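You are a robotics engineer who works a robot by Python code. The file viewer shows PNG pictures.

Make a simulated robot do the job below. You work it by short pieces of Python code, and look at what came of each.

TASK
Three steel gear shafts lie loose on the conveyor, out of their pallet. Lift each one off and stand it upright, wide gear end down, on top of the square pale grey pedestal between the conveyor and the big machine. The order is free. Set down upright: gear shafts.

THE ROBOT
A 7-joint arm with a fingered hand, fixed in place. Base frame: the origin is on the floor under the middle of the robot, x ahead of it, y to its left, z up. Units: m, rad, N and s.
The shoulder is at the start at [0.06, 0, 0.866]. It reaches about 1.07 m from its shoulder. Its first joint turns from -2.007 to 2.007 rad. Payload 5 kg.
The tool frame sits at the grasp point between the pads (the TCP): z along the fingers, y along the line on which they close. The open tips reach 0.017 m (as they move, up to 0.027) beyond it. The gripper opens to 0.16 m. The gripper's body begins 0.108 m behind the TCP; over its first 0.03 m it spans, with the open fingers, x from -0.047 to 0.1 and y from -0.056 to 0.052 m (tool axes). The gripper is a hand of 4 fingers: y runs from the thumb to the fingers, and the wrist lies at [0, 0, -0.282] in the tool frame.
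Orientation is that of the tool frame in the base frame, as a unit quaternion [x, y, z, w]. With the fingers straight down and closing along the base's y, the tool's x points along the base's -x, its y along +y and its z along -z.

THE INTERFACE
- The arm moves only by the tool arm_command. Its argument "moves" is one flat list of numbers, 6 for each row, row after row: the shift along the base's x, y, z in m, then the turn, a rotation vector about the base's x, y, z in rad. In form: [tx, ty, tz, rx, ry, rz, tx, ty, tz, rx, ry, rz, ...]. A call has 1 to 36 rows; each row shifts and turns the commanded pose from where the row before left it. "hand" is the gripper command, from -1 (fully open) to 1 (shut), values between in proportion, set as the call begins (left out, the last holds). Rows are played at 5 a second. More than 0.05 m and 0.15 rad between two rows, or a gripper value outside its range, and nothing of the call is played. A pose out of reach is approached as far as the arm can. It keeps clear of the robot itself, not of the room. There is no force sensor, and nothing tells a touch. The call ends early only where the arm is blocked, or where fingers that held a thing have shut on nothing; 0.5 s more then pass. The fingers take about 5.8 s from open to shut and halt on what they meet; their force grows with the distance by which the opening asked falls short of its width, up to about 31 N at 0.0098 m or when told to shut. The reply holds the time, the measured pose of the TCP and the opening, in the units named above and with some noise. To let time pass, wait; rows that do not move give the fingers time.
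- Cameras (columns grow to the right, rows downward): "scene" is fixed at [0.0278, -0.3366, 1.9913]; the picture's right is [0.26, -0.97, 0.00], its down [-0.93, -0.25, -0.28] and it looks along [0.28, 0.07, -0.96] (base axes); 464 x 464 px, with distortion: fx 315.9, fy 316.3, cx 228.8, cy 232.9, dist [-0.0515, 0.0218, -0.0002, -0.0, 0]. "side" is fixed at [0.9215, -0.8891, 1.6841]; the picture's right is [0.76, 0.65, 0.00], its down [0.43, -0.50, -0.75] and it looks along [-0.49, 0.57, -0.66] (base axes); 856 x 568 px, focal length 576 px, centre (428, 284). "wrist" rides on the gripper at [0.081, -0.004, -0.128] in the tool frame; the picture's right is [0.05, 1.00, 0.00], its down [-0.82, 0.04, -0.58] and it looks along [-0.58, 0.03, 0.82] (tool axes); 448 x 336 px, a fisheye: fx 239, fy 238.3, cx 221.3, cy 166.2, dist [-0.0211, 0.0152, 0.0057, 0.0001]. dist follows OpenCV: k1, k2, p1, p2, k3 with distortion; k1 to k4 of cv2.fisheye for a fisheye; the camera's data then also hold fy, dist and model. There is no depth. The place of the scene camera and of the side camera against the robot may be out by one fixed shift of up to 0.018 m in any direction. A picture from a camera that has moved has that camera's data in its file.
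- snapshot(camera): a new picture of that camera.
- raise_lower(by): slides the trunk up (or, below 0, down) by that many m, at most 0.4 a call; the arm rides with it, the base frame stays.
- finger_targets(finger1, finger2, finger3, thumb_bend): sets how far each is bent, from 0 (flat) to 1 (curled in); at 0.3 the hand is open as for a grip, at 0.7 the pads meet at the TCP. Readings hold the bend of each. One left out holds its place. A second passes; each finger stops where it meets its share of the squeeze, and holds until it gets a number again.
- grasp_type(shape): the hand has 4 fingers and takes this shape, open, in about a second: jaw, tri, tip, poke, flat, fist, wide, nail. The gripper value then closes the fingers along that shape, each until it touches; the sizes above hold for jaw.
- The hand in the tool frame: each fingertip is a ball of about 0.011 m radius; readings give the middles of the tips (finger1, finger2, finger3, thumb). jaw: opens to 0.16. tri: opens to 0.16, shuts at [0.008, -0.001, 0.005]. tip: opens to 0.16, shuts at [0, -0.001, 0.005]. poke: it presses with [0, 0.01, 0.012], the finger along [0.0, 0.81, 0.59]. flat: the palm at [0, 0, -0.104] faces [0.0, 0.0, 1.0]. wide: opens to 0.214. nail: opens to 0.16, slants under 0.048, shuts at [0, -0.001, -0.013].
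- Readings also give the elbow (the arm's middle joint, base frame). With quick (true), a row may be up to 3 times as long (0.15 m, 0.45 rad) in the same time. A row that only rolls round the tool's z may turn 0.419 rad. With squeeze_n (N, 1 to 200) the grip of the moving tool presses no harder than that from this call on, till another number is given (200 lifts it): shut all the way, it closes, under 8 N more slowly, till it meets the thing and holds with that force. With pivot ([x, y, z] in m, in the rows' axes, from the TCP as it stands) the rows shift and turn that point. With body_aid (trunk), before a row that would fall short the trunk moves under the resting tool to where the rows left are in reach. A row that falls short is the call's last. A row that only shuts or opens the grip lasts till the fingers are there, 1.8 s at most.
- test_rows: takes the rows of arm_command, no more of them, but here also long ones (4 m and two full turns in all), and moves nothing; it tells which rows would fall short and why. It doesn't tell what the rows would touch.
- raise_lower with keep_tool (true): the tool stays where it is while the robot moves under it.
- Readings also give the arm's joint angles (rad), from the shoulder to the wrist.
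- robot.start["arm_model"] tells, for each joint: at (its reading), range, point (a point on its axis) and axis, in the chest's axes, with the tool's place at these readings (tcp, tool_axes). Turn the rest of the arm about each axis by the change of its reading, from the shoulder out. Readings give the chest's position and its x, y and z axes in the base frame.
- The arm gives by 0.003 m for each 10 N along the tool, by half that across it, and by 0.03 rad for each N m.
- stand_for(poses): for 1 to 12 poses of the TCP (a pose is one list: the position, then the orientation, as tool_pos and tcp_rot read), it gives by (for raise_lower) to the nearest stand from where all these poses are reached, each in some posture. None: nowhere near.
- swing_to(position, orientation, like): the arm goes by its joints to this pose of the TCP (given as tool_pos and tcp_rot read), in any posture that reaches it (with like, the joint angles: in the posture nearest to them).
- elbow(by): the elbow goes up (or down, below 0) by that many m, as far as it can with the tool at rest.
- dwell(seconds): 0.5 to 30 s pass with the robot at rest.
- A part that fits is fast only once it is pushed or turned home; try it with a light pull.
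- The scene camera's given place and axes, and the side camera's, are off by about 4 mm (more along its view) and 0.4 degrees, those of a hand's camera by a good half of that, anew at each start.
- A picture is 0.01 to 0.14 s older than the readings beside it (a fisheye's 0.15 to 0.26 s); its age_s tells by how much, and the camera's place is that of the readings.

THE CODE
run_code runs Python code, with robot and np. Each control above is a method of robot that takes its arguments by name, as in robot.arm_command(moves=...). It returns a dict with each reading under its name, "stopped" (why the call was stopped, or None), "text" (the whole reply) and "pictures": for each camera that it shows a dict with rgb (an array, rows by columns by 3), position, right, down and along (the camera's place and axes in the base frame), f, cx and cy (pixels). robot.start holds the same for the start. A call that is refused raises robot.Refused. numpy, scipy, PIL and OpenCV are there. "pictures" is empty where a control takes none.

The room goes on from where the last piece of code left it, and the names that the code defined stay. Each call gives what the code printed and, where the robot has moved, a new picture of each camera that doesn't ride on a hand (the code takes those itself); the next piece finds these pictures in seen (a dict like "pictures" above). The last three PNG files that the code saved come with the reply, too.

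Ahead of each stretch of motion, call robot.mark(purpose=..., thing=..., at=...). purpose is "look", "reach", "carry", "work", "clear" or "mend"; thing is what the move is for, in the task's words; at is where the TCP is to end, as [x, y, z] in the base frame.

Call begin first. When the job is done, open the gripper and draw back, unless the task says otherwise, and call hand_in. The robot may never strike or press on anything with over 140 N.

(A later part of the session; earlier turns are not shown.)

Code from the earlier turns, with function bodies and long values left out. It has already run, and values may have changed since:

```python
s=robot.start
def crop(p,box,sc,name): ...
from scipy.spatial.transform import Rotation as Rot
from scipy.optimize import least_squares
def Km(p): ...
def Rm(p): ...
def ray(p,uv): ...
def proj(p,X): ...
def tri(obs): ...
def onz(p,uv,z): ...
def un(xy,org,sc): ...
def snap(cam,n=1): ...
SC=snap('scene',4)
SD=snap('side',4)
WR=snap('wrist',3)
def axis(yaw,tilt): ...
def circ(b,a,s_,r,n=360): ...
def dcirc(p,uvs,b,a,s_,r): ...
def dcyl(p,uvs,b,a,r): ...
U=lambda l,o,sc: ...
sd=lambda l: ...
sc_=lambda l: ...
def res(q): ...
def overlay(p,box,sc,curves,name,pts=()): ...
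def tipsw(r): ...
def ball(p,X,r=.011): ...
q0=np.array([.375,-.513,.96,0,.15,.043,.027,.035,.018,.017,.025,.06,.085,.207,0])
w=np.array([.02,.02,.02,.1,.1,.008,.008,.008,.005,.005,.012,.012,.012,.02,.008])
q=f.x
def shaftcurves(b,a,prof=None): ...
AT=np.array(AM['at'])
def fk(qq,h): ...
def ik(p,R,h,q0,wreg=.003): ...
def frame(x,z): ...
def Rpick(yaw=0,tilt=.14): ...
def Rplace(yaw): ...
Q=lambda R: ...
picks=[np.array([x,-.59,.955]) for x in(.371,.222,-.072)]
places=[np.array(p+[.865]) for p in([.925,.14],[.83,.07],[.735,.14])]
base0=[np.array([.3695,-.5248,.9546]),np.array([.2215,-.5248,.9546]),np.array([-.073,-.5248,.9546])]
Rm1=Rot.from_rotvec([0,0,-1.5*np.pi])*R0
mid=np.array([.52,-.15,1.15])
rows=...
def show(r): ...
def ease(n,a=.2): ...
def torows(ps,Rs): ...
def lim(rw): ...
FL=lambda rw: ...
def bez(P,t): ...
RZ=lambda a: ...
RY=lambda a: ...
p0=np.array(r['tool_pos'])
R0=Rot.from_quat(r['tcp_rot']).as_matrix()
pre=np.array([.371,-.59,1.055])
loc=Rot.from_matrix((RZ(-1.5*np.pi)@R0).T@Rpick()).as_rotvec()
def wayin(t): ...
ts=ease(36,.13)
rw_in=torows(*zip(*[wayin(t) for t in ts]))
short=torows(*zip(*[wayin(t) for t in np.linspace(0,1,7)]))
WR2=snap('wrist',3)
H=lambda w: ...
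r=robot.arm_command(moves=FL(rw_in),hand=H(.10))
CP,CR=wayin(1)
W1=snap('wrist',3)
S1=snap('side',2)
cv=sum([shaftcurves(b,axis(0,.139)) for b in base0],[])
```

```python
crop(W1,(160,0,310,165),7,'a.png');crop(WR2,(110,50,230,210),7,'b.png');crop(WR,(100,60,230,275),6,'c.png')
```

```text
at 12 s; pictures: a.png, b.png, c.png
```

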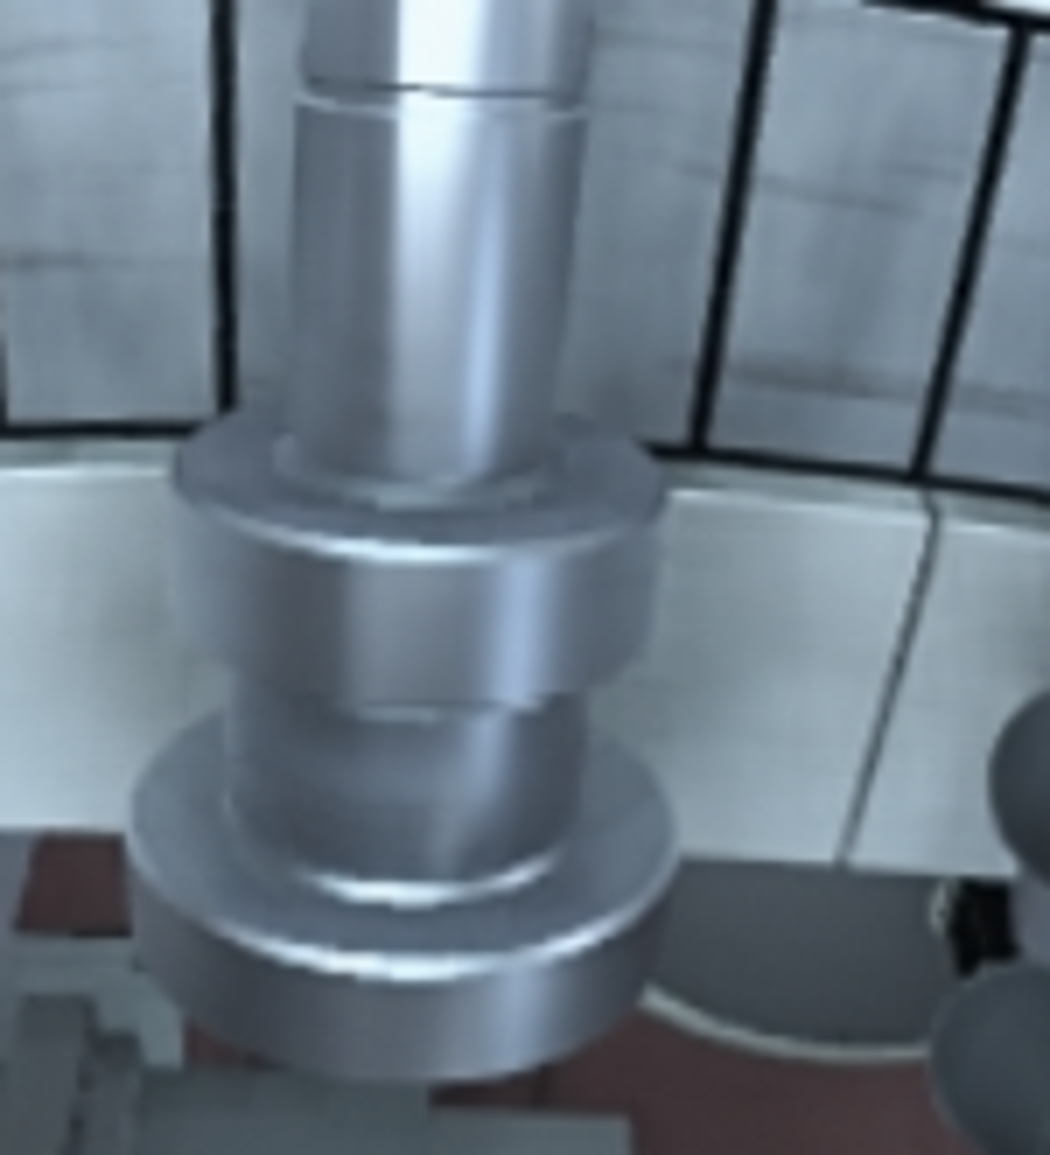

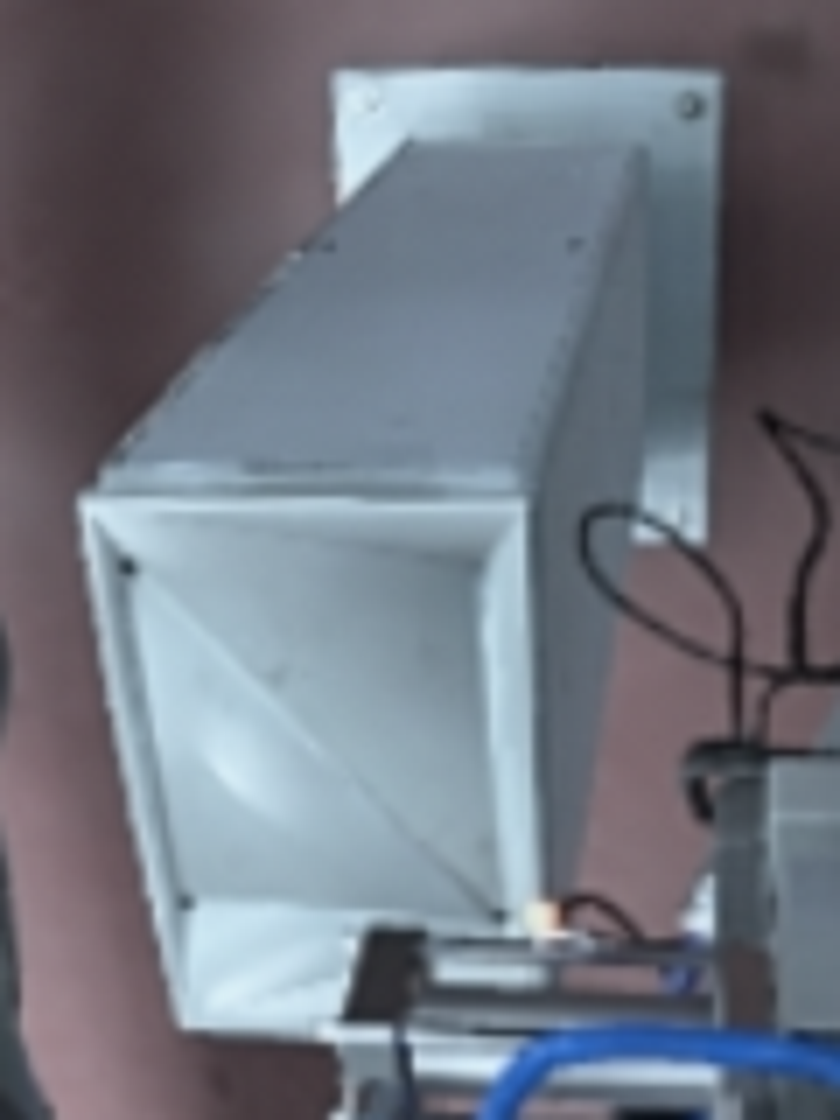

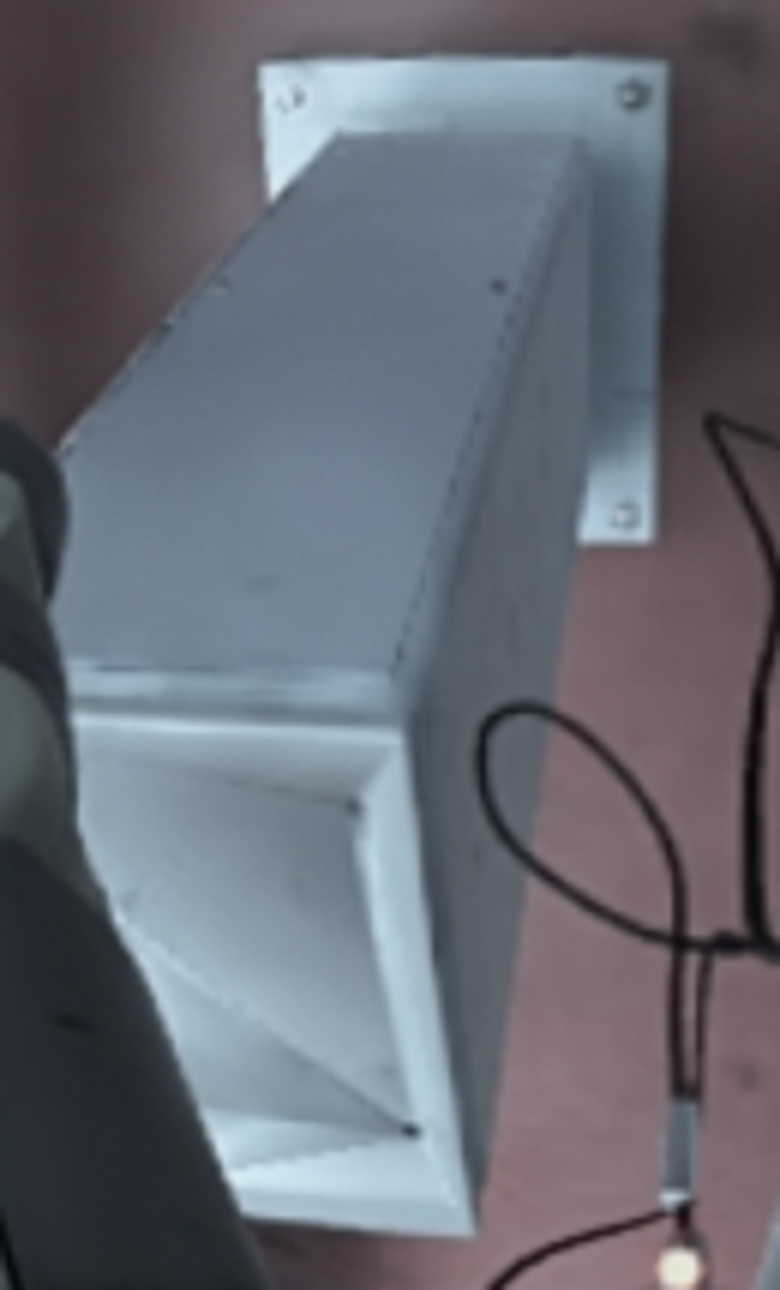

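```python
CAL=np.zeros(21)
def kind(p): return 'w' if p.get('model')=='fisheye' else ('sc' if p.get('model') else 'sd')
def cor(p,c=None):
    c=CAL if c is None else c; k=kind(p); R=Rm(p); o=dict(p)
    u,_,vt=np.linalg.svd(R);R=u@vt
    i={'sc':3,'sd':9,'w':15}[k]
    o['position']=p['position']+R.T@c[i:i+3]+(c[:3] if k!='w' else 0)
    R2=Rot.from_rotvec(c[i+3:i+6]).as_matrix()@R; o['right'],o['down'],o['along']=R2; return o
a_=lambda x:(SC,un(x,(130,70),6)); b_=lambda x:(SD,un(x,(580,270),4)); c_=lambda x:(WR2,un(x,(110,50),7)); d_=lambda x:(WR,un(x,(100,60),6))
e_=lambda x:(SC,un(x,(260,210),6)); f_=lambda x:(SD,un(x,(70,220),4)); g_=lambda x:(W1,un(x,(0,0),3))
OBS={'h1':[a_((223,190)),b_((702,279)),c_((498,915)),d_((409,1131))],'h2':[a_((438,237)),b_((585,479)),c_((186,902))],'h3':[a_((360,461)),b_((200,279)),c_((127,567))],
'A':[a_((95,447)),b_((295,68)),c_((528,498)),d_((405,728))],'B':[a_((236,89)),b_((906,347)),d_((476,1235))],'C':[a_((501,146)),b_((775,620)),c_((180,1028))],'D':[a_((376,508)),b_((117,277)),c_((80,494))],
'bolt1':[a_((226,851)),c_((690,104)),d_((632,95))],'bolt2':[a_((474,914)),c_((371,101)),d_((290,96))],
'seam2':[(SC,un((312,606),(290,220),12)),(SD,un((484,352),(205,325),8)),(W1,un((936,512),(160,0),7))],
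'screw':[e_((487,965)),f_((131,448))],'screw2':[e_((104,862)),f_((523,223))],
'sl1':[(SC,un((338,483),(290,220),12)),(SD,un((482,390),(205,325),8))][:0],
'pb':[(SD,un((565,472),(30,200),7)),(SC,un((482,670),(260,350),11))]}
OBS={k:v for k,v in OBS.items() if v}
KN=[(SD,un(x,(565,40),8),X) for x,X in zip([(381,715),(471,748),(566,779)],tipsw(s)[:3])]
KN+=[(S1,un((430,548),(130,200),4),tipsw(r)[0])]
KN+=[(W1,un(x,(0,0),3),X) for x,X in zip([(954,346),(924,459),(895,559)],tipsw(r)[:3])]
w1=lambda l:U(l,(160,0),7)
keys=list(OBS); X0=np.array([tri(OBS[k])[0] for k in keys])
sig=np.r_[[.008]*3,.003,.003,.006,[.005]*3,.003,.003,.006,[.005]*3,.0015,.0015,.003,[.003]*3]
def shres(q,c):
    sdc,scc,wc=cor(SD,c),cor(SC,c),cor(W1,c)
    b=q[:3];a=axis(q[3],q[4]);R1,Rn,R2,Rs,Rs2,s1,s2,s3,L=q[5:14];r=[]
    r+=dcirc(sdc,sd([(790,110),(850,133),(930,200),(1000,290),(1050,370)]),b,a,0,R1)
    r+=dcirc(sdc,sd([(697,185),(725,173),(790,215),(860,280),(930,370),(970,450),(972,480),(935,475),(705,235)]),b,a,s1,R1)
    r+=dcirc(sdc,sd([(600,320),(650,340),(730,410),(790,475),(822,550)]),b,a,s2,R2)
    r+=dcirc(sdc,sd([(515,400),(540,395),(600,440),(680,525),(740,605),(750,632)]),b,a,s3,R2)
    r+=dcyl(sdc,sd([(650,325),(720,260),(830,520),(900,460)]),b,a,Rn)
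    r+=dcyl(sdc,sd([(380,630),(540,475),(500,750),(660,620)]),b,a,Rs)
    r+=dcyl(sdc,sd([(170,820),(350,650),(290,945),(470,775)]),b,a,Rs2)
    r+=dcirc(sdc,sd([(100,875),(215,1005)]),b,a,L,Rs2-.001)
    r+=dcirc(scc,sc_([(255,103),(200,160),(155,270),(150,340),(175,385),(215,350),(255,260),(278,160)]),b,a,0,R1)
    r+=dcyl(scc,sc_([(540,275),(640,305),(500,392),(600,425)]),b,a,Rs)
    r+=dcirc(wc,w1([(190,1020),(290,1068),(400,1081),(520,1070),(610,1020)]),b,a,0,R1)
    r+=dcirc(wc,w1([(127,820),(170,745),(240,932),(400,972),(570,935),(680,840),(630,755)]),b,a,s1,R1)
    r+=dcirc(wc,w1([(230,672),(400,708),(540,703),(620,672)]),b,a,s2,R2)
    r+=dcirc(wc,w1([(171,470),(215,418),(270,532),(420,556),(560,542),(668,485),(625,438)]),b,a,s3,R2)
    r+=dcyl(wc,w1([(229,700),(588,720)]),b,a,Rn)
    r+=dcyl(wc,w1([(295,130),(290,350),(584,140),(560,370)]),b,a,Rs)
    return np.array(r)
def ba(x):
    c=x[:21];qq=x[21:35];X=x[35:].reshape(-1,3);o=[c/sig,(qq-q0[:14])/w[:14]*.3,shres(qq,c)/.6]
    for k,Xk in zip(keys,X):
        for p,uv in OBS[k]: o.append((proj(cor(p,c),Xk)[0]-uv)/(.4 if k[0]=='h' else .7))
    for p,uv,Xk in KN: o.append((proj(cor(p,c),Xk)[0]-uv)/(1.5 if kind(p)=='w' else .9))
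    o.append((X[:7,2]-X[:7,2].mean())/.001)
    return np.concatenate(o)
x0=np.r_[np.zeros(21),q[:14],X0.ravel()];x0[:3]=[.002,.004,.003];x0[21:24]+=[.002,.004,.003]
fb=least_squares(ba,x0,x_scale=.005,loss='soft_l1',max_nfev=40)
CAL=fb.x[:21];qs=fb.x[21:35];print(CAL,qs,np.std(fb.fun));
sdv=np.sqrt(np.diag(np.linalg.inv(fb.jac.T@fb.jac)));print(sdv[21:38])
for k,X in zip(keys,fb.x[35:].reshape(-1,3)):print(k,X)
```

```text
[ 0.0006  0.0011  0.0013  0.0006 -0.0003  0.     -0.0031 -0.0026 -0.002
  0.0001 -0.0006  0.0022 -0.0011 -0.0025  0.0027 -0.0002  0.0004 -0.0008
 -0.0019  0.0003 -0.0013] [ 0.3745 -0.5225  0.9606 -0.0024  0.1442  0.0414  0.0265  0.0334  0.0177
  0.0169  0.0207  0.0545  0.076   0.1916] 0.531424002229322
[0.0009 0.0014 0.0016 0.0046 0.007  0.0004 0.0005 0.0004 0.0003 0.0006
 0.0005 0.0006 0.0006 0.0012 0.0015 0.0019 0.002 ]
h1 [0.908  0.1857 0.8013]
h2 [0.908  0.015  0.8005]
h3 [0.7087 0.0154 0.8006]
A [0.6738 0.2083 0.7994]
B [1.0021 0.2074 0.8   ]
C [ 1.0021 -0.0081  0.7998]
D [ 0.6737 -0.0074  0.7995]
bolt1 [0.6378 0.2403 0.0417]
bolt2 [ 0.639  -0.0416  0.034 ]
seam2 [ 0.2899 -0.578   0.9155]
screw [-0.0084 -0.7167  0.9149]
screw2 [-0.0091 -0.5093  0.9158]
pb [-0.1499 -0.6217  0.9322]
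at 12 s; pictures: none, as the robot has not moved
```

```python
PROF=[(0,.0414),(.0207,.0414),(.0207,.0265),(.0545,.0265),(.0545,.0334),(.076,.0334),(.076,.0177),(.192,.0169)]
def grasp_for(b,yaw=0,tilt=.142,sg=.065,d=.007):
    a=axis(yaw,tilt);R=Rpick(yaw,tilt);dn=R[:,2]-a*(a@R[:,2]);dn/=np.linalg.norm(dn)
    return np.array(b)+a*sg+dn*d-R@np.array([0,-.001,.005]),R
def line(p,R,n,a=.4):
    rv=Rot.from_matrix(R@CR.T).as_rotvec();ts=ease(n,a)
    return torows([CP+(p-CP)*t for t in ts],[Rot.from_rotvec(rv*t).as_matrix()@CR for t in ts])
def play(rw,**k):
    global CP,CR,r
    r=robot.arm_command(moves=FL(rw),**k)
    for x in rw: CP=CP+x[:3];CR=Rot.from_rotvec(x[3:]).as_matrix()@CR
    show(r);print('cmd',CP,'err',np.array(r['tool_pos'])-CP,Rot.from_matrix(Rot.from_quat(r['tcp_rot']).as_matrix()@CR.T).as_rotvec());return r
B1=np.array([.3745,-.5225,.960])
G,GR=grasp_for(B1);print(G)
robot.mark(purpose="reach",thing="first gear shaft",at=FL(G))
play(line(G,GR,7),hand=H(.09))
if r['stopped'] is None and np.linalg.norm(np.array(r['tool_pos'])-G)<.003:
    play(np.zeros((2,6)),hand=1)
robot.snapshot(camera='wrist');W2=cor(snap('wrist',2))
overlay(W2,(0,0,448,336),3,shaftcurves(B1,axis(0,.142))+[ball(W2,X) for X in tipsw(r)],'a.png')
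```

```text
[ 0.3735 -0.5873  0.9486]
{'stopped': None, 'time': 13.7, 'tool_pos': [0.3723, -0.5868, 0.9496], 'tcp_rot': [0.7, -0.698, -0.106, -0.105], 'grip_width': 0.0902, 'bend': [0.48, 0.48, 0.48, 0.48], 'fingertips': [[0.0305, 0.0551, 0.0059], [0.0006, 0.0563, 0.0062], [-0.03, 0.0562, 0.0061], [0.0002, -0.0568, 0.0039]], 'joint angles': [0.831, 1.18, -0.792, 0.862, 0.14, 1.979, 1.063], 'elbow': [0.288, -0.2925, 1.2884], "joints allow a turn about the tool's z of": [2.618, -4.538], 'trunk travel left (down, up)': [-0.775, 0.215], 'chest position': [-0.0008, 0.0001, 1.1644]}
cmd [ 0.3735 -0.5873  0.9486] err [-0.0012  0.0005  0.001 ] [0.0005 0.001  0.003 ]
{'stopped': None, 'time': 17.9, 'tool_pos': [0.3725, -0.5868, 0.9467], 'tcp_rot': [0.7, -0.698, -0.108, -0.104], 'grip_width': 0.0502, 'bend': [0.66, 0.56, 0.59, 0.54], 'fingertips': [[0.0302, 0.0179, 0.0057], [0.0005, 0.0383, 0.005], [-0.0301, 0.0317, 0.0054], [0.0003, -0.043, 0.0039]], 'joint angles': [0.831, 1.183, -0.791, 0.857, 0.134, 1.984, 1.063], 'elbow': [0.2875, -0.2914, 1.2854], "joints allow a turn about the tool's z of": [2.618, -4.538], 'trunk travel left (down, up)': [-0.775, 0.215], 'chest position': [0.001, -0.0006, 1.165]}
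cmd [ 0.3735 -0.5873  0.9486] err [-0.001   0.0005 -0.0019] [0.0019 0.0052 0.0036]
at 18 s; pictures: scene, side, a.png
```

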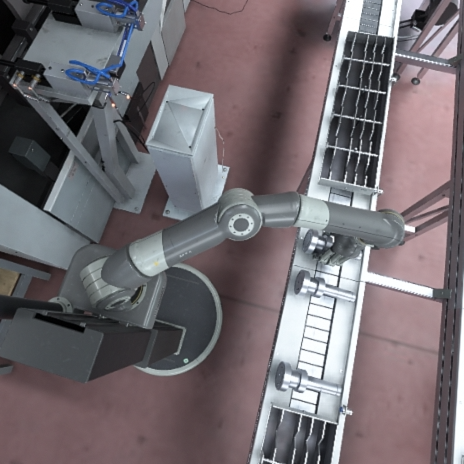

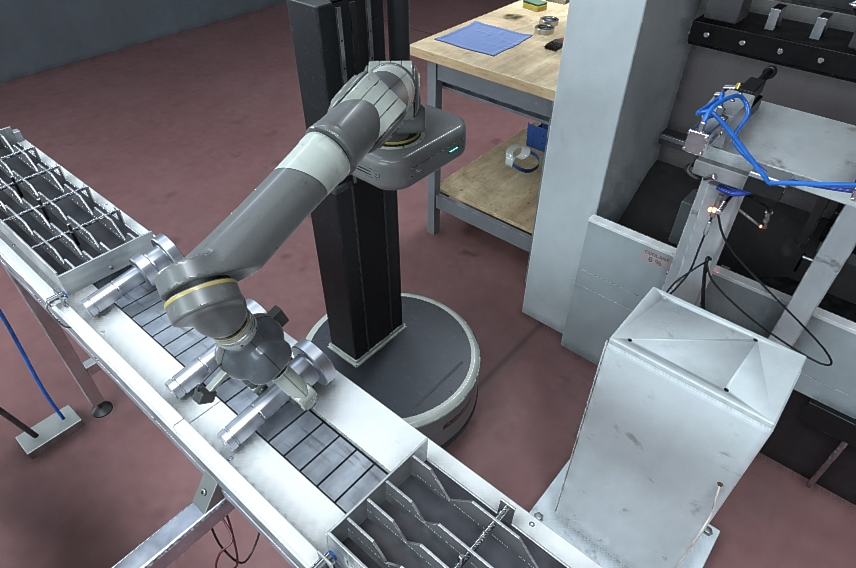

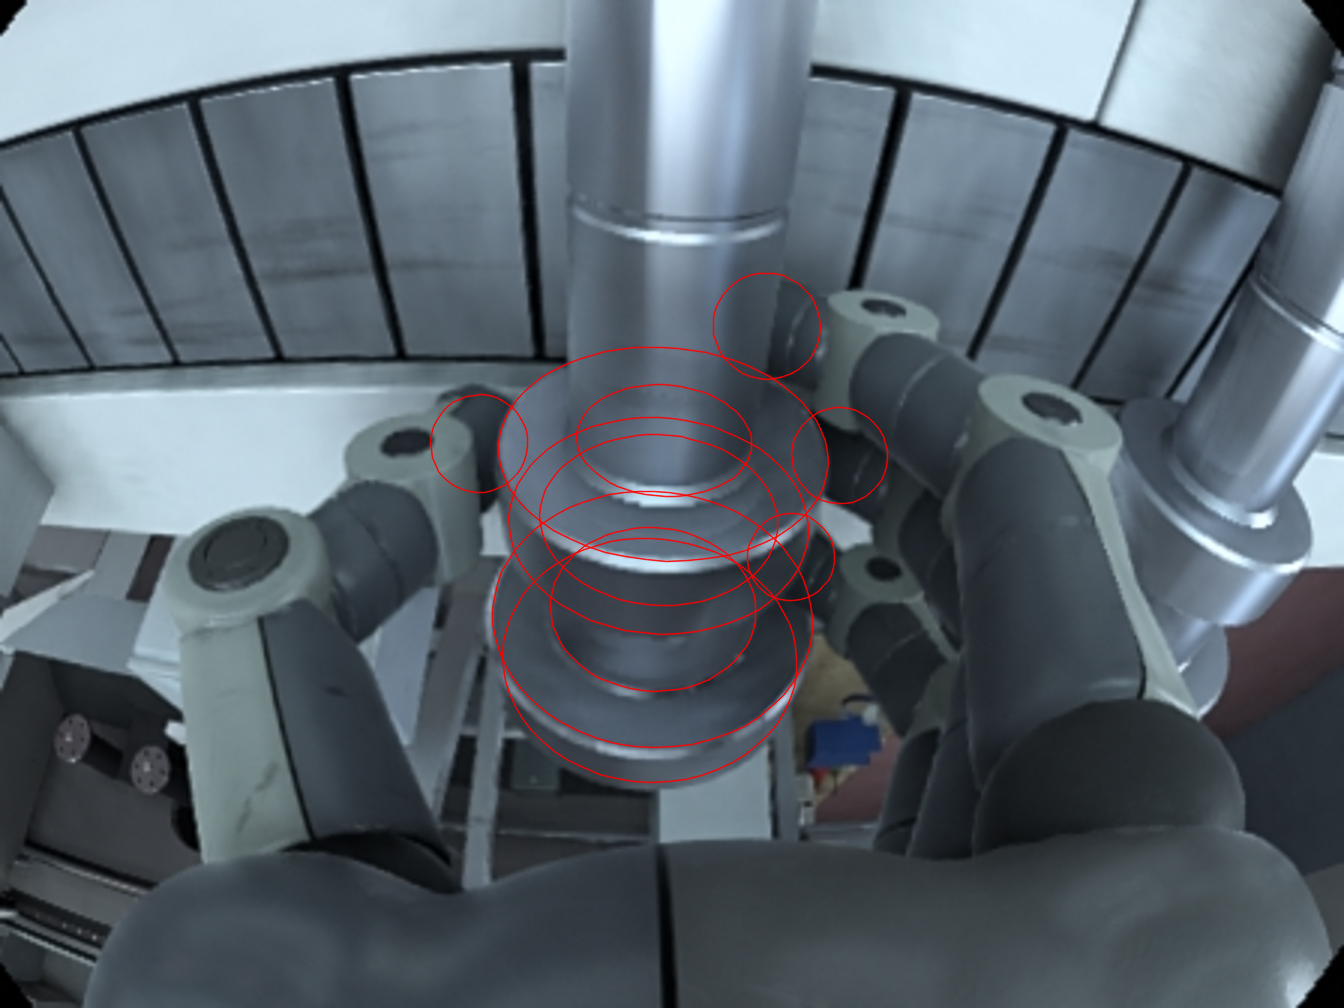

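```python
robot.mark(purpose="carry",thing="first gear shaft",at=[0.925,0.125,0.866])
play(line(CP+[0.005,0.01,.08],CR,7))
robot.snapshot(camera='wrist');W3=cor(snap('wrist',2))
def pose(r): return np.array(r['tool_pos']),Rot.from_quat(r['tcp_rot']).as_matrix()
pg=np.array([0.3725,-0.5868,0.9467]);Rg=Rot.from_quat([0.7,-0.698,-0.108,-0.104]).as_matrix()
bt=Rg.T@(B1-pg);at=Rg.T@axis(0,.142);print(bt,at)
p,R=pose(r)
overlay(W3,(0,0,448,336),3,shaftcurves(p+R@bt,R@at)+[ball(W3,X) for X in tipsw(r)],'a.png')
```

```text
{'stopped': 'stopped in row 7: the held thing left the tool; the commanded pose is now the measured one', 'time': 19.5, 'tool_pos': [0.3792, -0.5783, 1.0313], 'tcp_rot': [0.7, -0.699, -0.104, -0.105], 'grip_width': 0.017, 'bend': [0.74, 0.68, 0.71, 0.66], 'fingertips': [[0.03, -0.0008, 0.0016], [-0.0005, 0.0171, 0.0035], [-0.0304, 0.0108, 0.0034], [0.0001, -0.0124, -0.0023]], 'joint angles': [0.82, 1.079, -0.798, 0.833, 0.007, 2.14, 1.016], 'elbow': [0.2809, -0.278, 1.3249], "joints allow a turn about the tool's z of": [2.618, -4.538], 'trunk travel left (down, up)': [-0.774, 0.216], 'chest position': [0.0001, -0.0005, 1.1641], 'stopped in row 7': 'the held thing left the tool; the commanded pose is now the measured one'}
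cmd [ 0.3785 -0.5773  1.0286] err [ 0.0007 -0.001   0.0027] [-0.0025 -0.0016  0.0012]
[-0.0653 -0.0022  0.0063] [ 0.9874  0.0029 -0.1583]
at 20 s; pictures: scene, side, a.png
```

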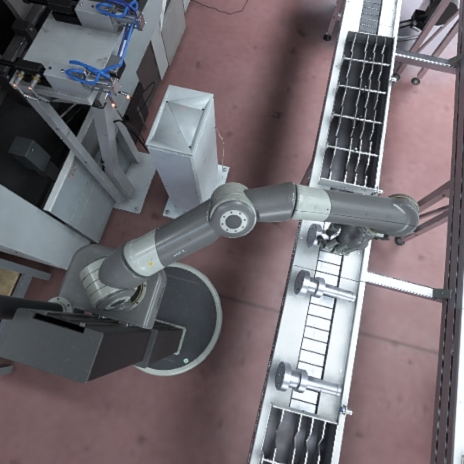

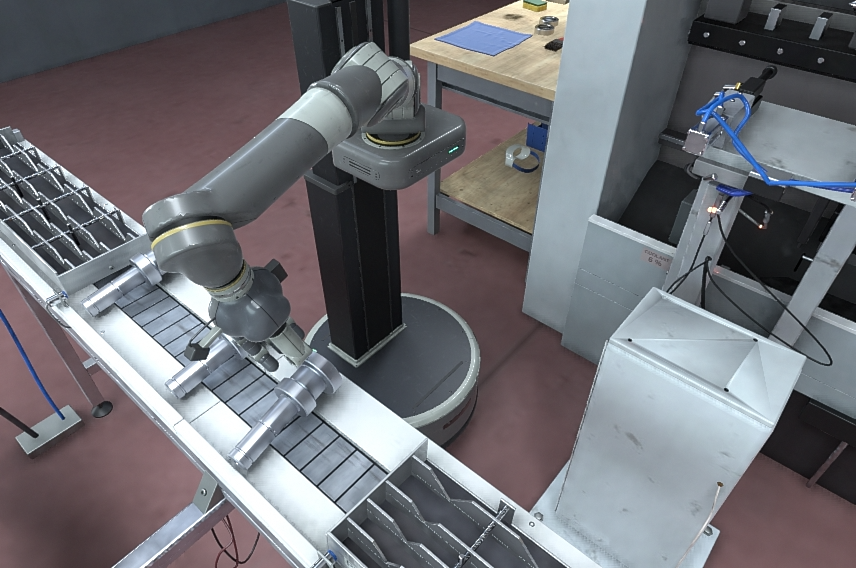

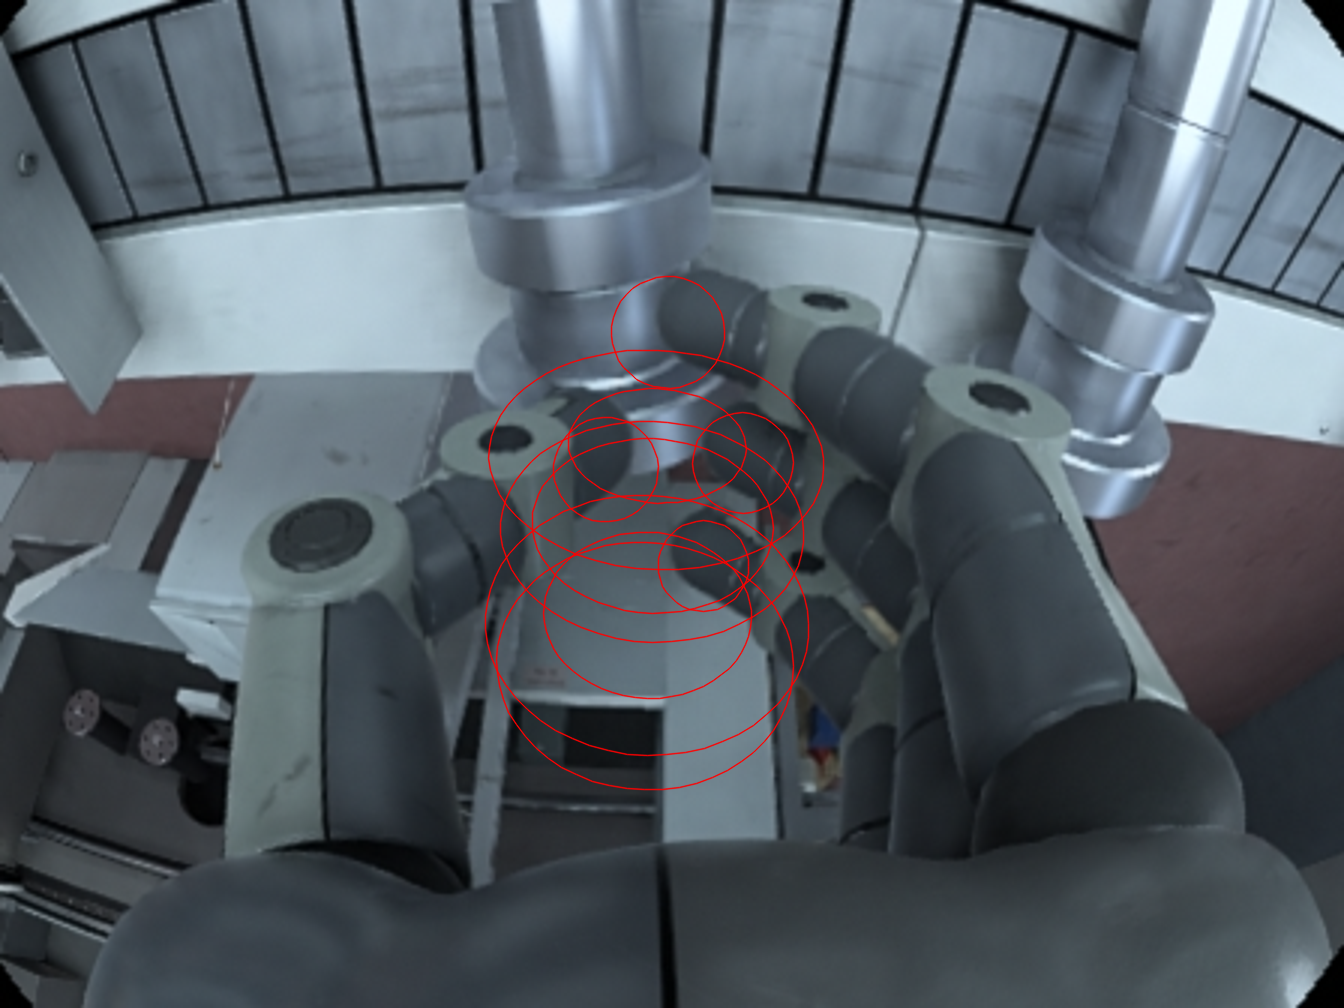

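```python
CP,CR=pose(r)
def toolcam(W,p,R):
    o=dict(W);o['position']=R.T@(W['position']-p)
    for k in('right','down','along'):o[k]=R.T@W[k]
    return o
TC=toolcam(cor(WR),np.array([.4485,.309,1.042]),np.diag([-1.,1,-1]));print(TC['position'])
def onx(uv,x):
    o,d=ray(TC,un(uv,(0,0),3));return (o+d*(x-o[0])/d[0])[1:]
for nm,b,dj,kj in[('th',.3,(253,438),(240,550)),('th',.45,(339,441),(203,565)),('th',.54,(408,440),(238,552)),('th',.66,(505,438),(320,535))]:
    for x in(.0135,.016):print(nm,b,x,onx(dj,x),onx(kj,x+.002))
for nm,b,dj,kj in[('f1',.3,(1115,350),(1173,447)),('f1',.45,(1053,341),(1180,449)),('f1',.66,(883,308),(1050,407)),('f1',.74,(825,301),(999,397))]:
    for x in(.042,.044):print(nm,b,x,onx(dj,x),onx(kj,x+.002))
rr=robot.snapshot(camera='wrist');show(rr)
W3=cor(snap('wrist',2));S3=cor(snap('side',3))
crop(W3,(130,0,280,165),7,'a.png');crop(S3,(210,335,350,475),8,'b.png')
```

```text
[ 0.0793 -0.0045 -0.1292]
th 0.3 0.0135 [-0.0828 -0.0204] [-0.0656 -0.0564]
th 0.3 0.016 [-0.0798 -0.0245] [-0.0632 -0.0593]
th 0.45 0.0135 [-0.0627 -0.021 ] [-0.0705 -0.0605]
th 0.45 0.016 [-0.0605 -0.0251] [-0.068  -0.0632]
th 0.54 0.0135 [-0.0487 -0.0201] [-0.0657 -0.0569]
th 0.54 0.016 [-0.047  -0.0242] [-0.0633 -0.0598]
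th 0.66 0.0135 [-0.0304 -0.0184] [-0.0533 -0.0516]
th 0.66 0.016 [-0.0294 -0.0227] [-0.0514 -0.0546]
f1 0.3 0.042 [ 0.0798 -0.023 ] [ 0.0637 -0.0626]
f1 0.3 0.044 [ 0.0753 -0.0287] [ 0.0599 -0.0664]
f1 0.45 0.042 [ 0.0651 -0.0235] [ 0.0648 -0.0629]
f1 0.45 0.044 [ 0.0614 -0.0292] [ 0.0609 -0.0667]
f1 0.66 0.042 [ 0.0341 -0.0177] [ 0.047  -0.0549]
f1 0.66 0.044 [ 0.032  -0.0236] [ 0.0441 -0.0591]
f1 0.74 0.042 [ 0.024 -0.017] [ 0.0397 -0.0535]
f1 0.74 0.044 [ 0.0225 -0.023 ] [ 0.0372 -0.0578]
{'stopped': None, 'taken': ''}
at 20 s; pictures: a.png, b.png
```

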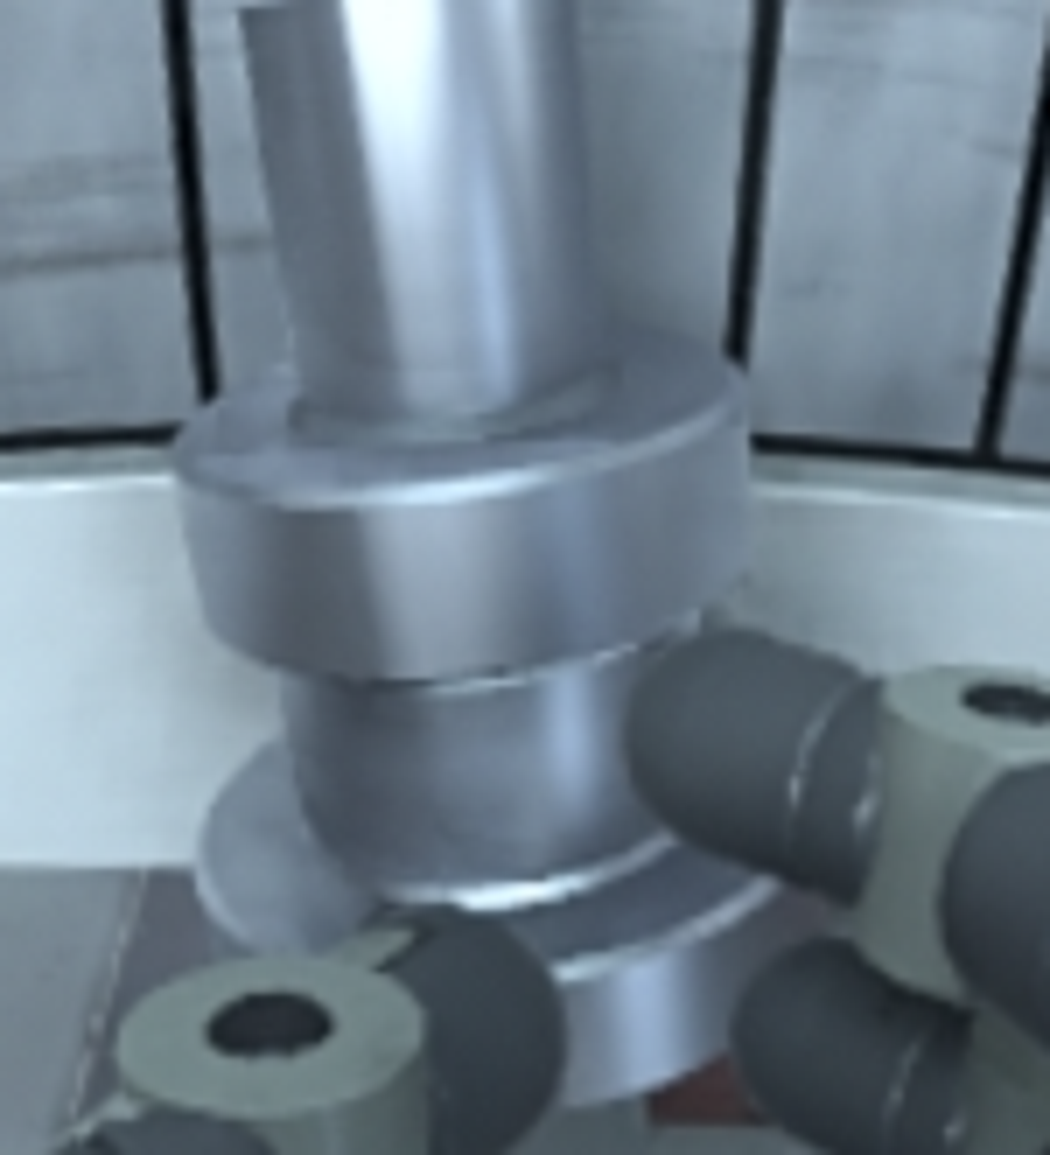

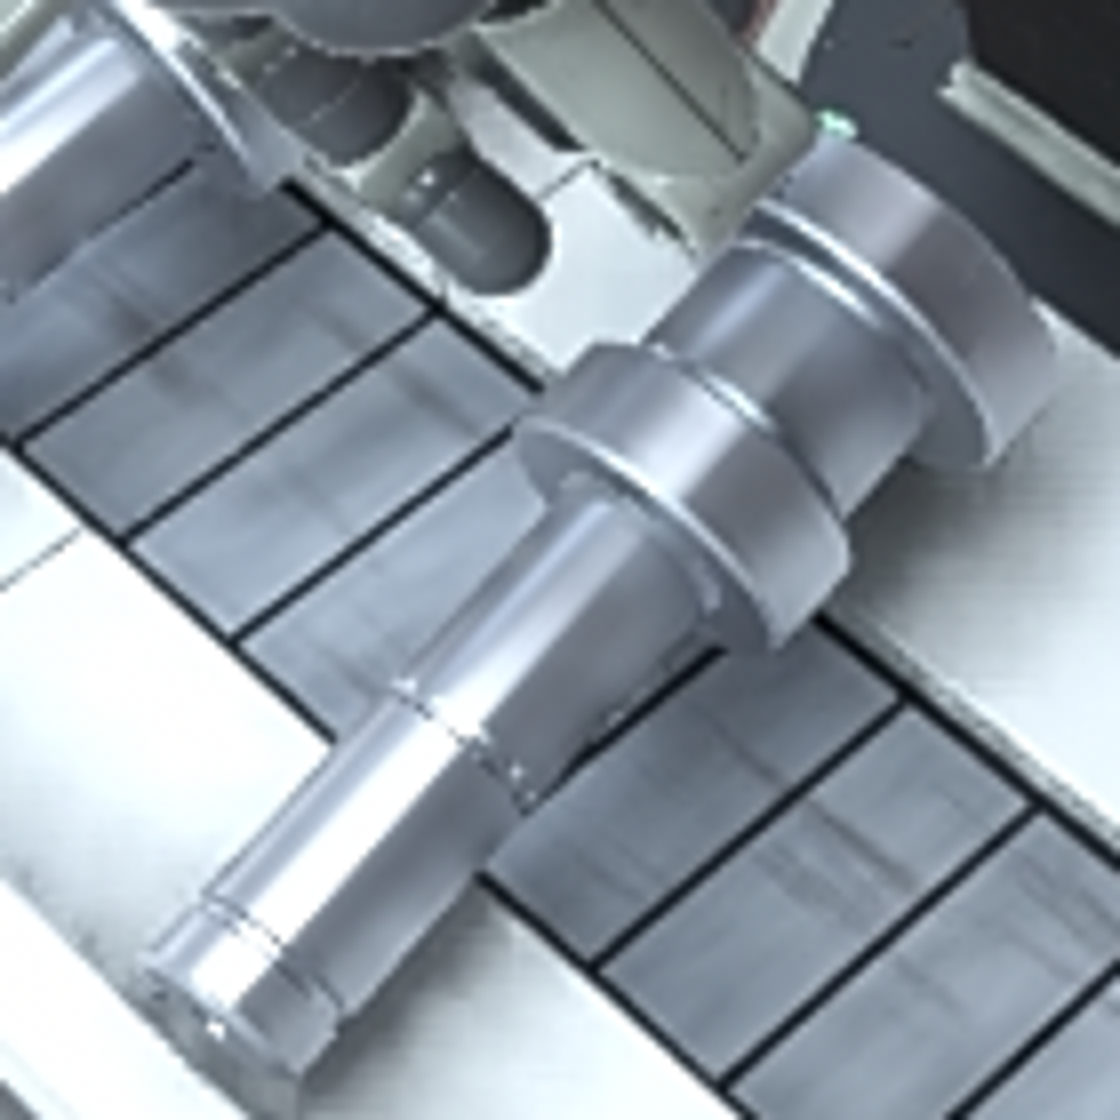

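```python
CI={'c0':(0,.0414),'c1':(.0207,.0414),'c2':(.0545,.0334),'c3':(.076,.0334),'tip':(.1916,.0159)};CY={'neck':.0265,'sh':.0177,'sh2':.0169,'g1':.0414,'g2':.0334}
def fitshaft(views,b0,a0):
    a0=np.array(a0,float);u=np.cross(a0,[.3,.5,.8]);u/=np.linalg.norm(u);v=np.cross(a0,u)
    A=lambda x:(a0+u*x[3]+v*x[4])/np.linalg.norm(a0+u*x[3]+v*x[4])
    def rs(x):
        o=[]
        for p,org,sc,d in views:
            for k,l in d.items():
                o+=dcirc(p,U(l,org,sc),x[:3],A(x),*CI[k]) if k in CI else dcyl(p,U(l,org,sc),x[:3],A(x),CY[k])
        return np.array(o)
    f=least_squares(rs,np.r_[b0,1e-3,1e-3],x_scale=[.002]*3+[.02]*2,loss='soft_l1');a=A(f.x)
    print('base',f.x[:3],'axis',a,'yaw',np.arctan2(a[0],-a[1]),'tilt',-np.arcsin(a[2]),'rms',f.fun.std());return f.x[:3],a
B1,A1=fitshaft([(W3,(130,0),7,{'c3':[(173,452),(220,402),(300,502),(450,492),(620,452),(748,380),(690,340)],'c2':[(225,645),(400,681),(560,665),(700,606)],'c1':[(197,860),(240,770),(260,950),(590,965),(720,915)],'c0':[(580,1104),(690,1062)],'neck':[(287,730)],'sh':[(248,50),(292,350),(580,50),(592,280)]}),
(S3,(210,335),8,{'c0':[(835,138),(930,198),(1010,272),(1055,350)],'c1':[(770,203),(860,262),(950,350),(988,440),(950,468)],'c2':[(605,342),(700,378),(780,442),(848,540)],'c3':[(515,440),(545,420),(640,473),(730,555),(778,630),(745,648)],'neck':[(660,325),(720,255),(850,510),(900,455)],'sh':[(420,660),(540,520),(540,800)],'sh2':[(230,860),(370,705),(350,1015),(470,885)],'tip':[(143,965),(215,1005),(292,1085)]})],[.39,-.53,.96],axis(.15,.08))
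print('tip',B1+A1*.192)
overlay(S3,(190,335,350,495),7,shaftcurves(B1,A1),'a.png')
C3=cor(snap('scene',3));overlay(C3,(290,190,400,280),10,shaftcurves(B1,A1),'b.png')
for uv in [(455,798),(416,822)]:
    print([onz(cor(SD),un(uv,(70,220),4),z) for z in(.9155,.93,.945)])
```

```text
base [ 0.3944 -0.5323  0.9618] axis [ 0.1177 -0.9822 -0.1462] yaw 0.11925862558617681 tilt 0.1467646398540446 rms 0.5137531791331723
tip [ 0.417  -0.7209  0.9338]
[array([ 0.2757, -0.7257,  0.9155]), array([ 0.2879, -0.7287,  0.93  ]), array([ 0.3005, -0.7318,  0.945 ])]
[array([ 0.2741, -0.7419,  0.9155]), array([ 0.2863, -0.7446,  0.93  ]), array([ 0.2989, -0.7474,  0.945 ])]
at 20 s; pictures: a.png, b.png
```

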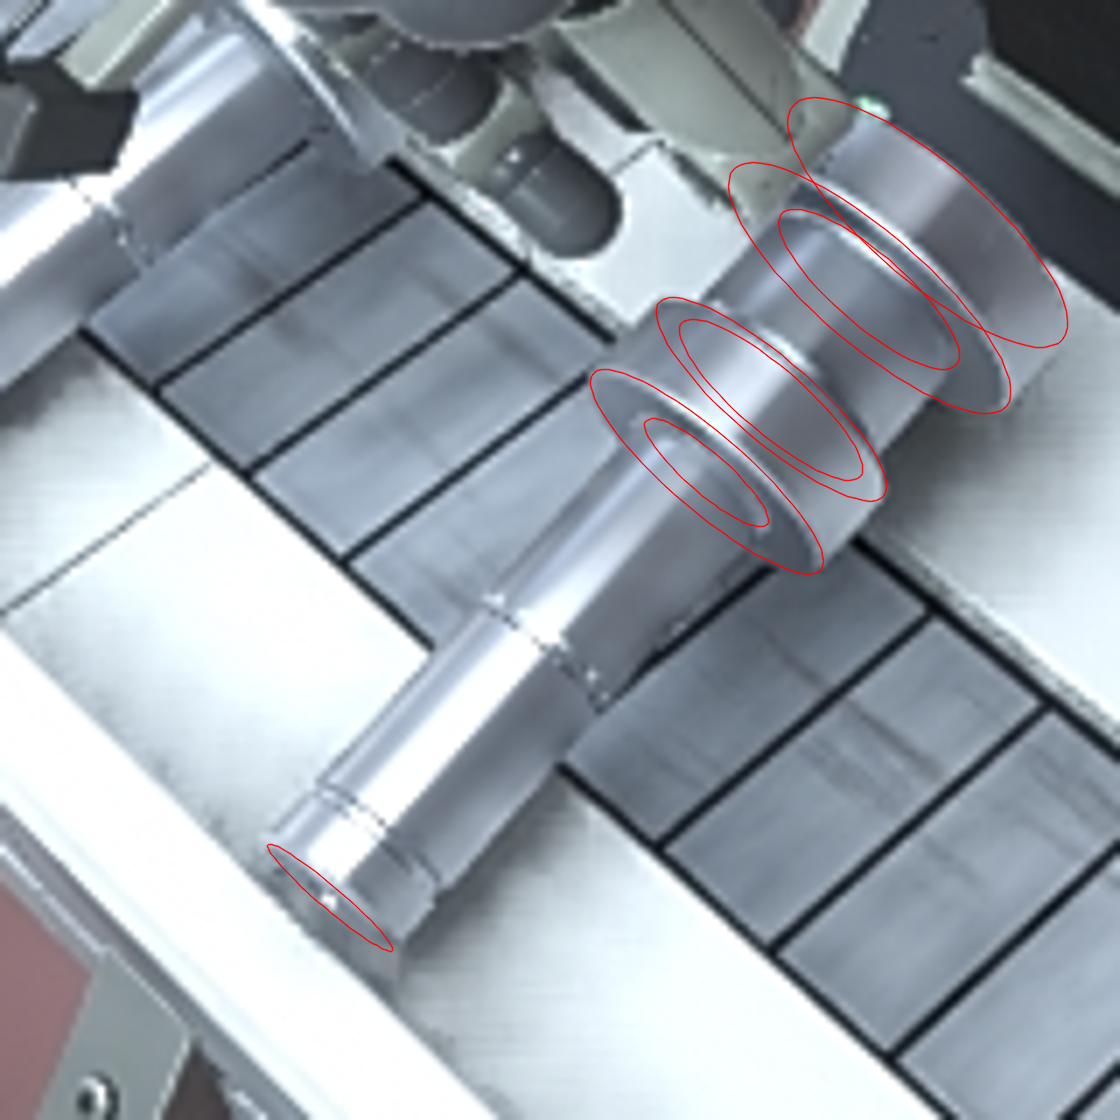

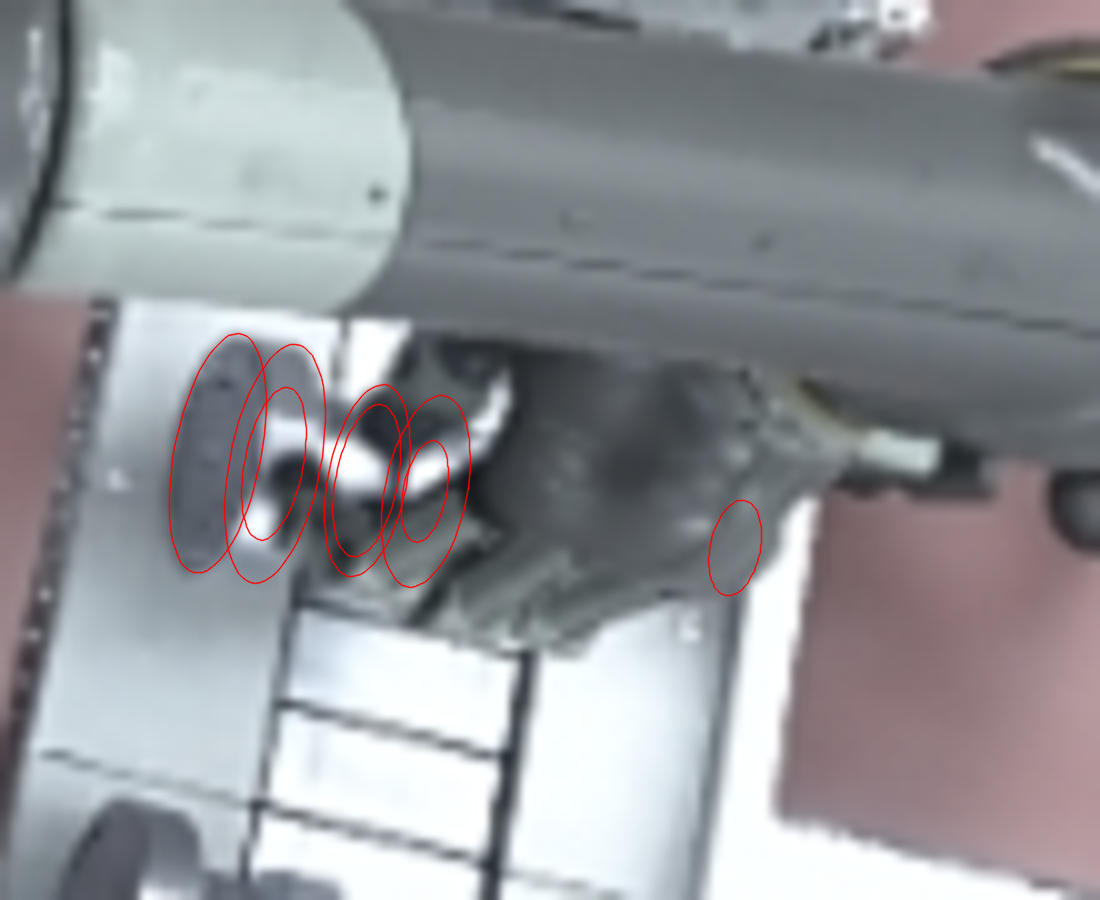

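```python
B1[2]=.9612
G,GR=grasp_for(B1,yaw=.119,tilt=.144,sg=.064,d=.014);print(G)
robot.mark(purpose="mend",thing="first gear shaft",at=FL(G))
ts=ease(20,.3);rv=Rot.from_matrix(GR@CR.T).as_rotvec()
sm=lambda x:(lambda y:y*y*(3-2*y))(np.clip(x,0,1))
N=21
ps=[np.r_[(CP+(G-CP)*sm(i/13))[:2],CP[2]-.012*sm(i/13)+(G[2]-CP[2]+.012)*sm((i-11)/10)] for i in range(N+1)]
Rs=[Rot.from_rotvec(rv*sm(i/13)).as_matrix()@CR for i in range(N+1)]
rw=torows(ps,Rs);print(lim(rw),robot.test_rows(moves=FL(rw))['text'])
play(rw,hand=H(.092))
robot.snapshot(camera='wrist');W2=cor(snap('wrist',2))
overlay(W2,(0,0,448,336),3,shaftcurves(B1,A1)+[ball(W2,X) for X in tipsw(r)],'a.png');print(tipsw(r))
```

```text
[ 0.4008 -0.5948  0.9429]
(21, np.float64(0.0113), np.float64(0.0136)) every row is in reach
fingertips at the last pose, as now bent (base frame): [[0.396, -0.622, 0.926], [0.385, -0.594, 0.934], [0.388, -0.565, 0.943], [0.417, -0.591, 0.936]]
{'stopped': None, 'time': 25.2, 'tool_pos': [0.3997, -0.5947, 0.9403], 'tcp_rot': [0.738, -0.658, -0.113, -0.101], 'grip_width': 0.0925, 'bend': [0.47, 0.47, 0.47, 0.47], 'fingertips': [[0.0297, 0.0569, 0.0069], [0.0007, 0.0559, 0.0067], [-0.0304, 0.0563, 0.0063], [0.0004, -0.0577, 0.0042]], 'joint angles': [0.876, 1.262, -0.731, 0.651, 0.051, 2.07, 1.023], 'elbow': [0.2839, -0.3051, 1.2551], "joints allow a turn about the tool's z of": [2.618, -4.363], 'trunk travel left (down, up)': [-0.774, 0.216], 'chest position': [-0.0001, -0.0006, 1.164]}
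cmd [ 0.4008 -0.5948  0.9429] err [-0.0011  0.0001 -0.0026] [ 0.0031 -0.     -0.0046]
[[ 0.3462 -0.6273  0.9248]
 [ 0.344  -0.5998  0.9337]
 [ 0.3402 -0.5704  0.9434]
 [ 0.4569 -0.5872  0.9362]]
at 25 s; pictures: scene, side, a.png
```

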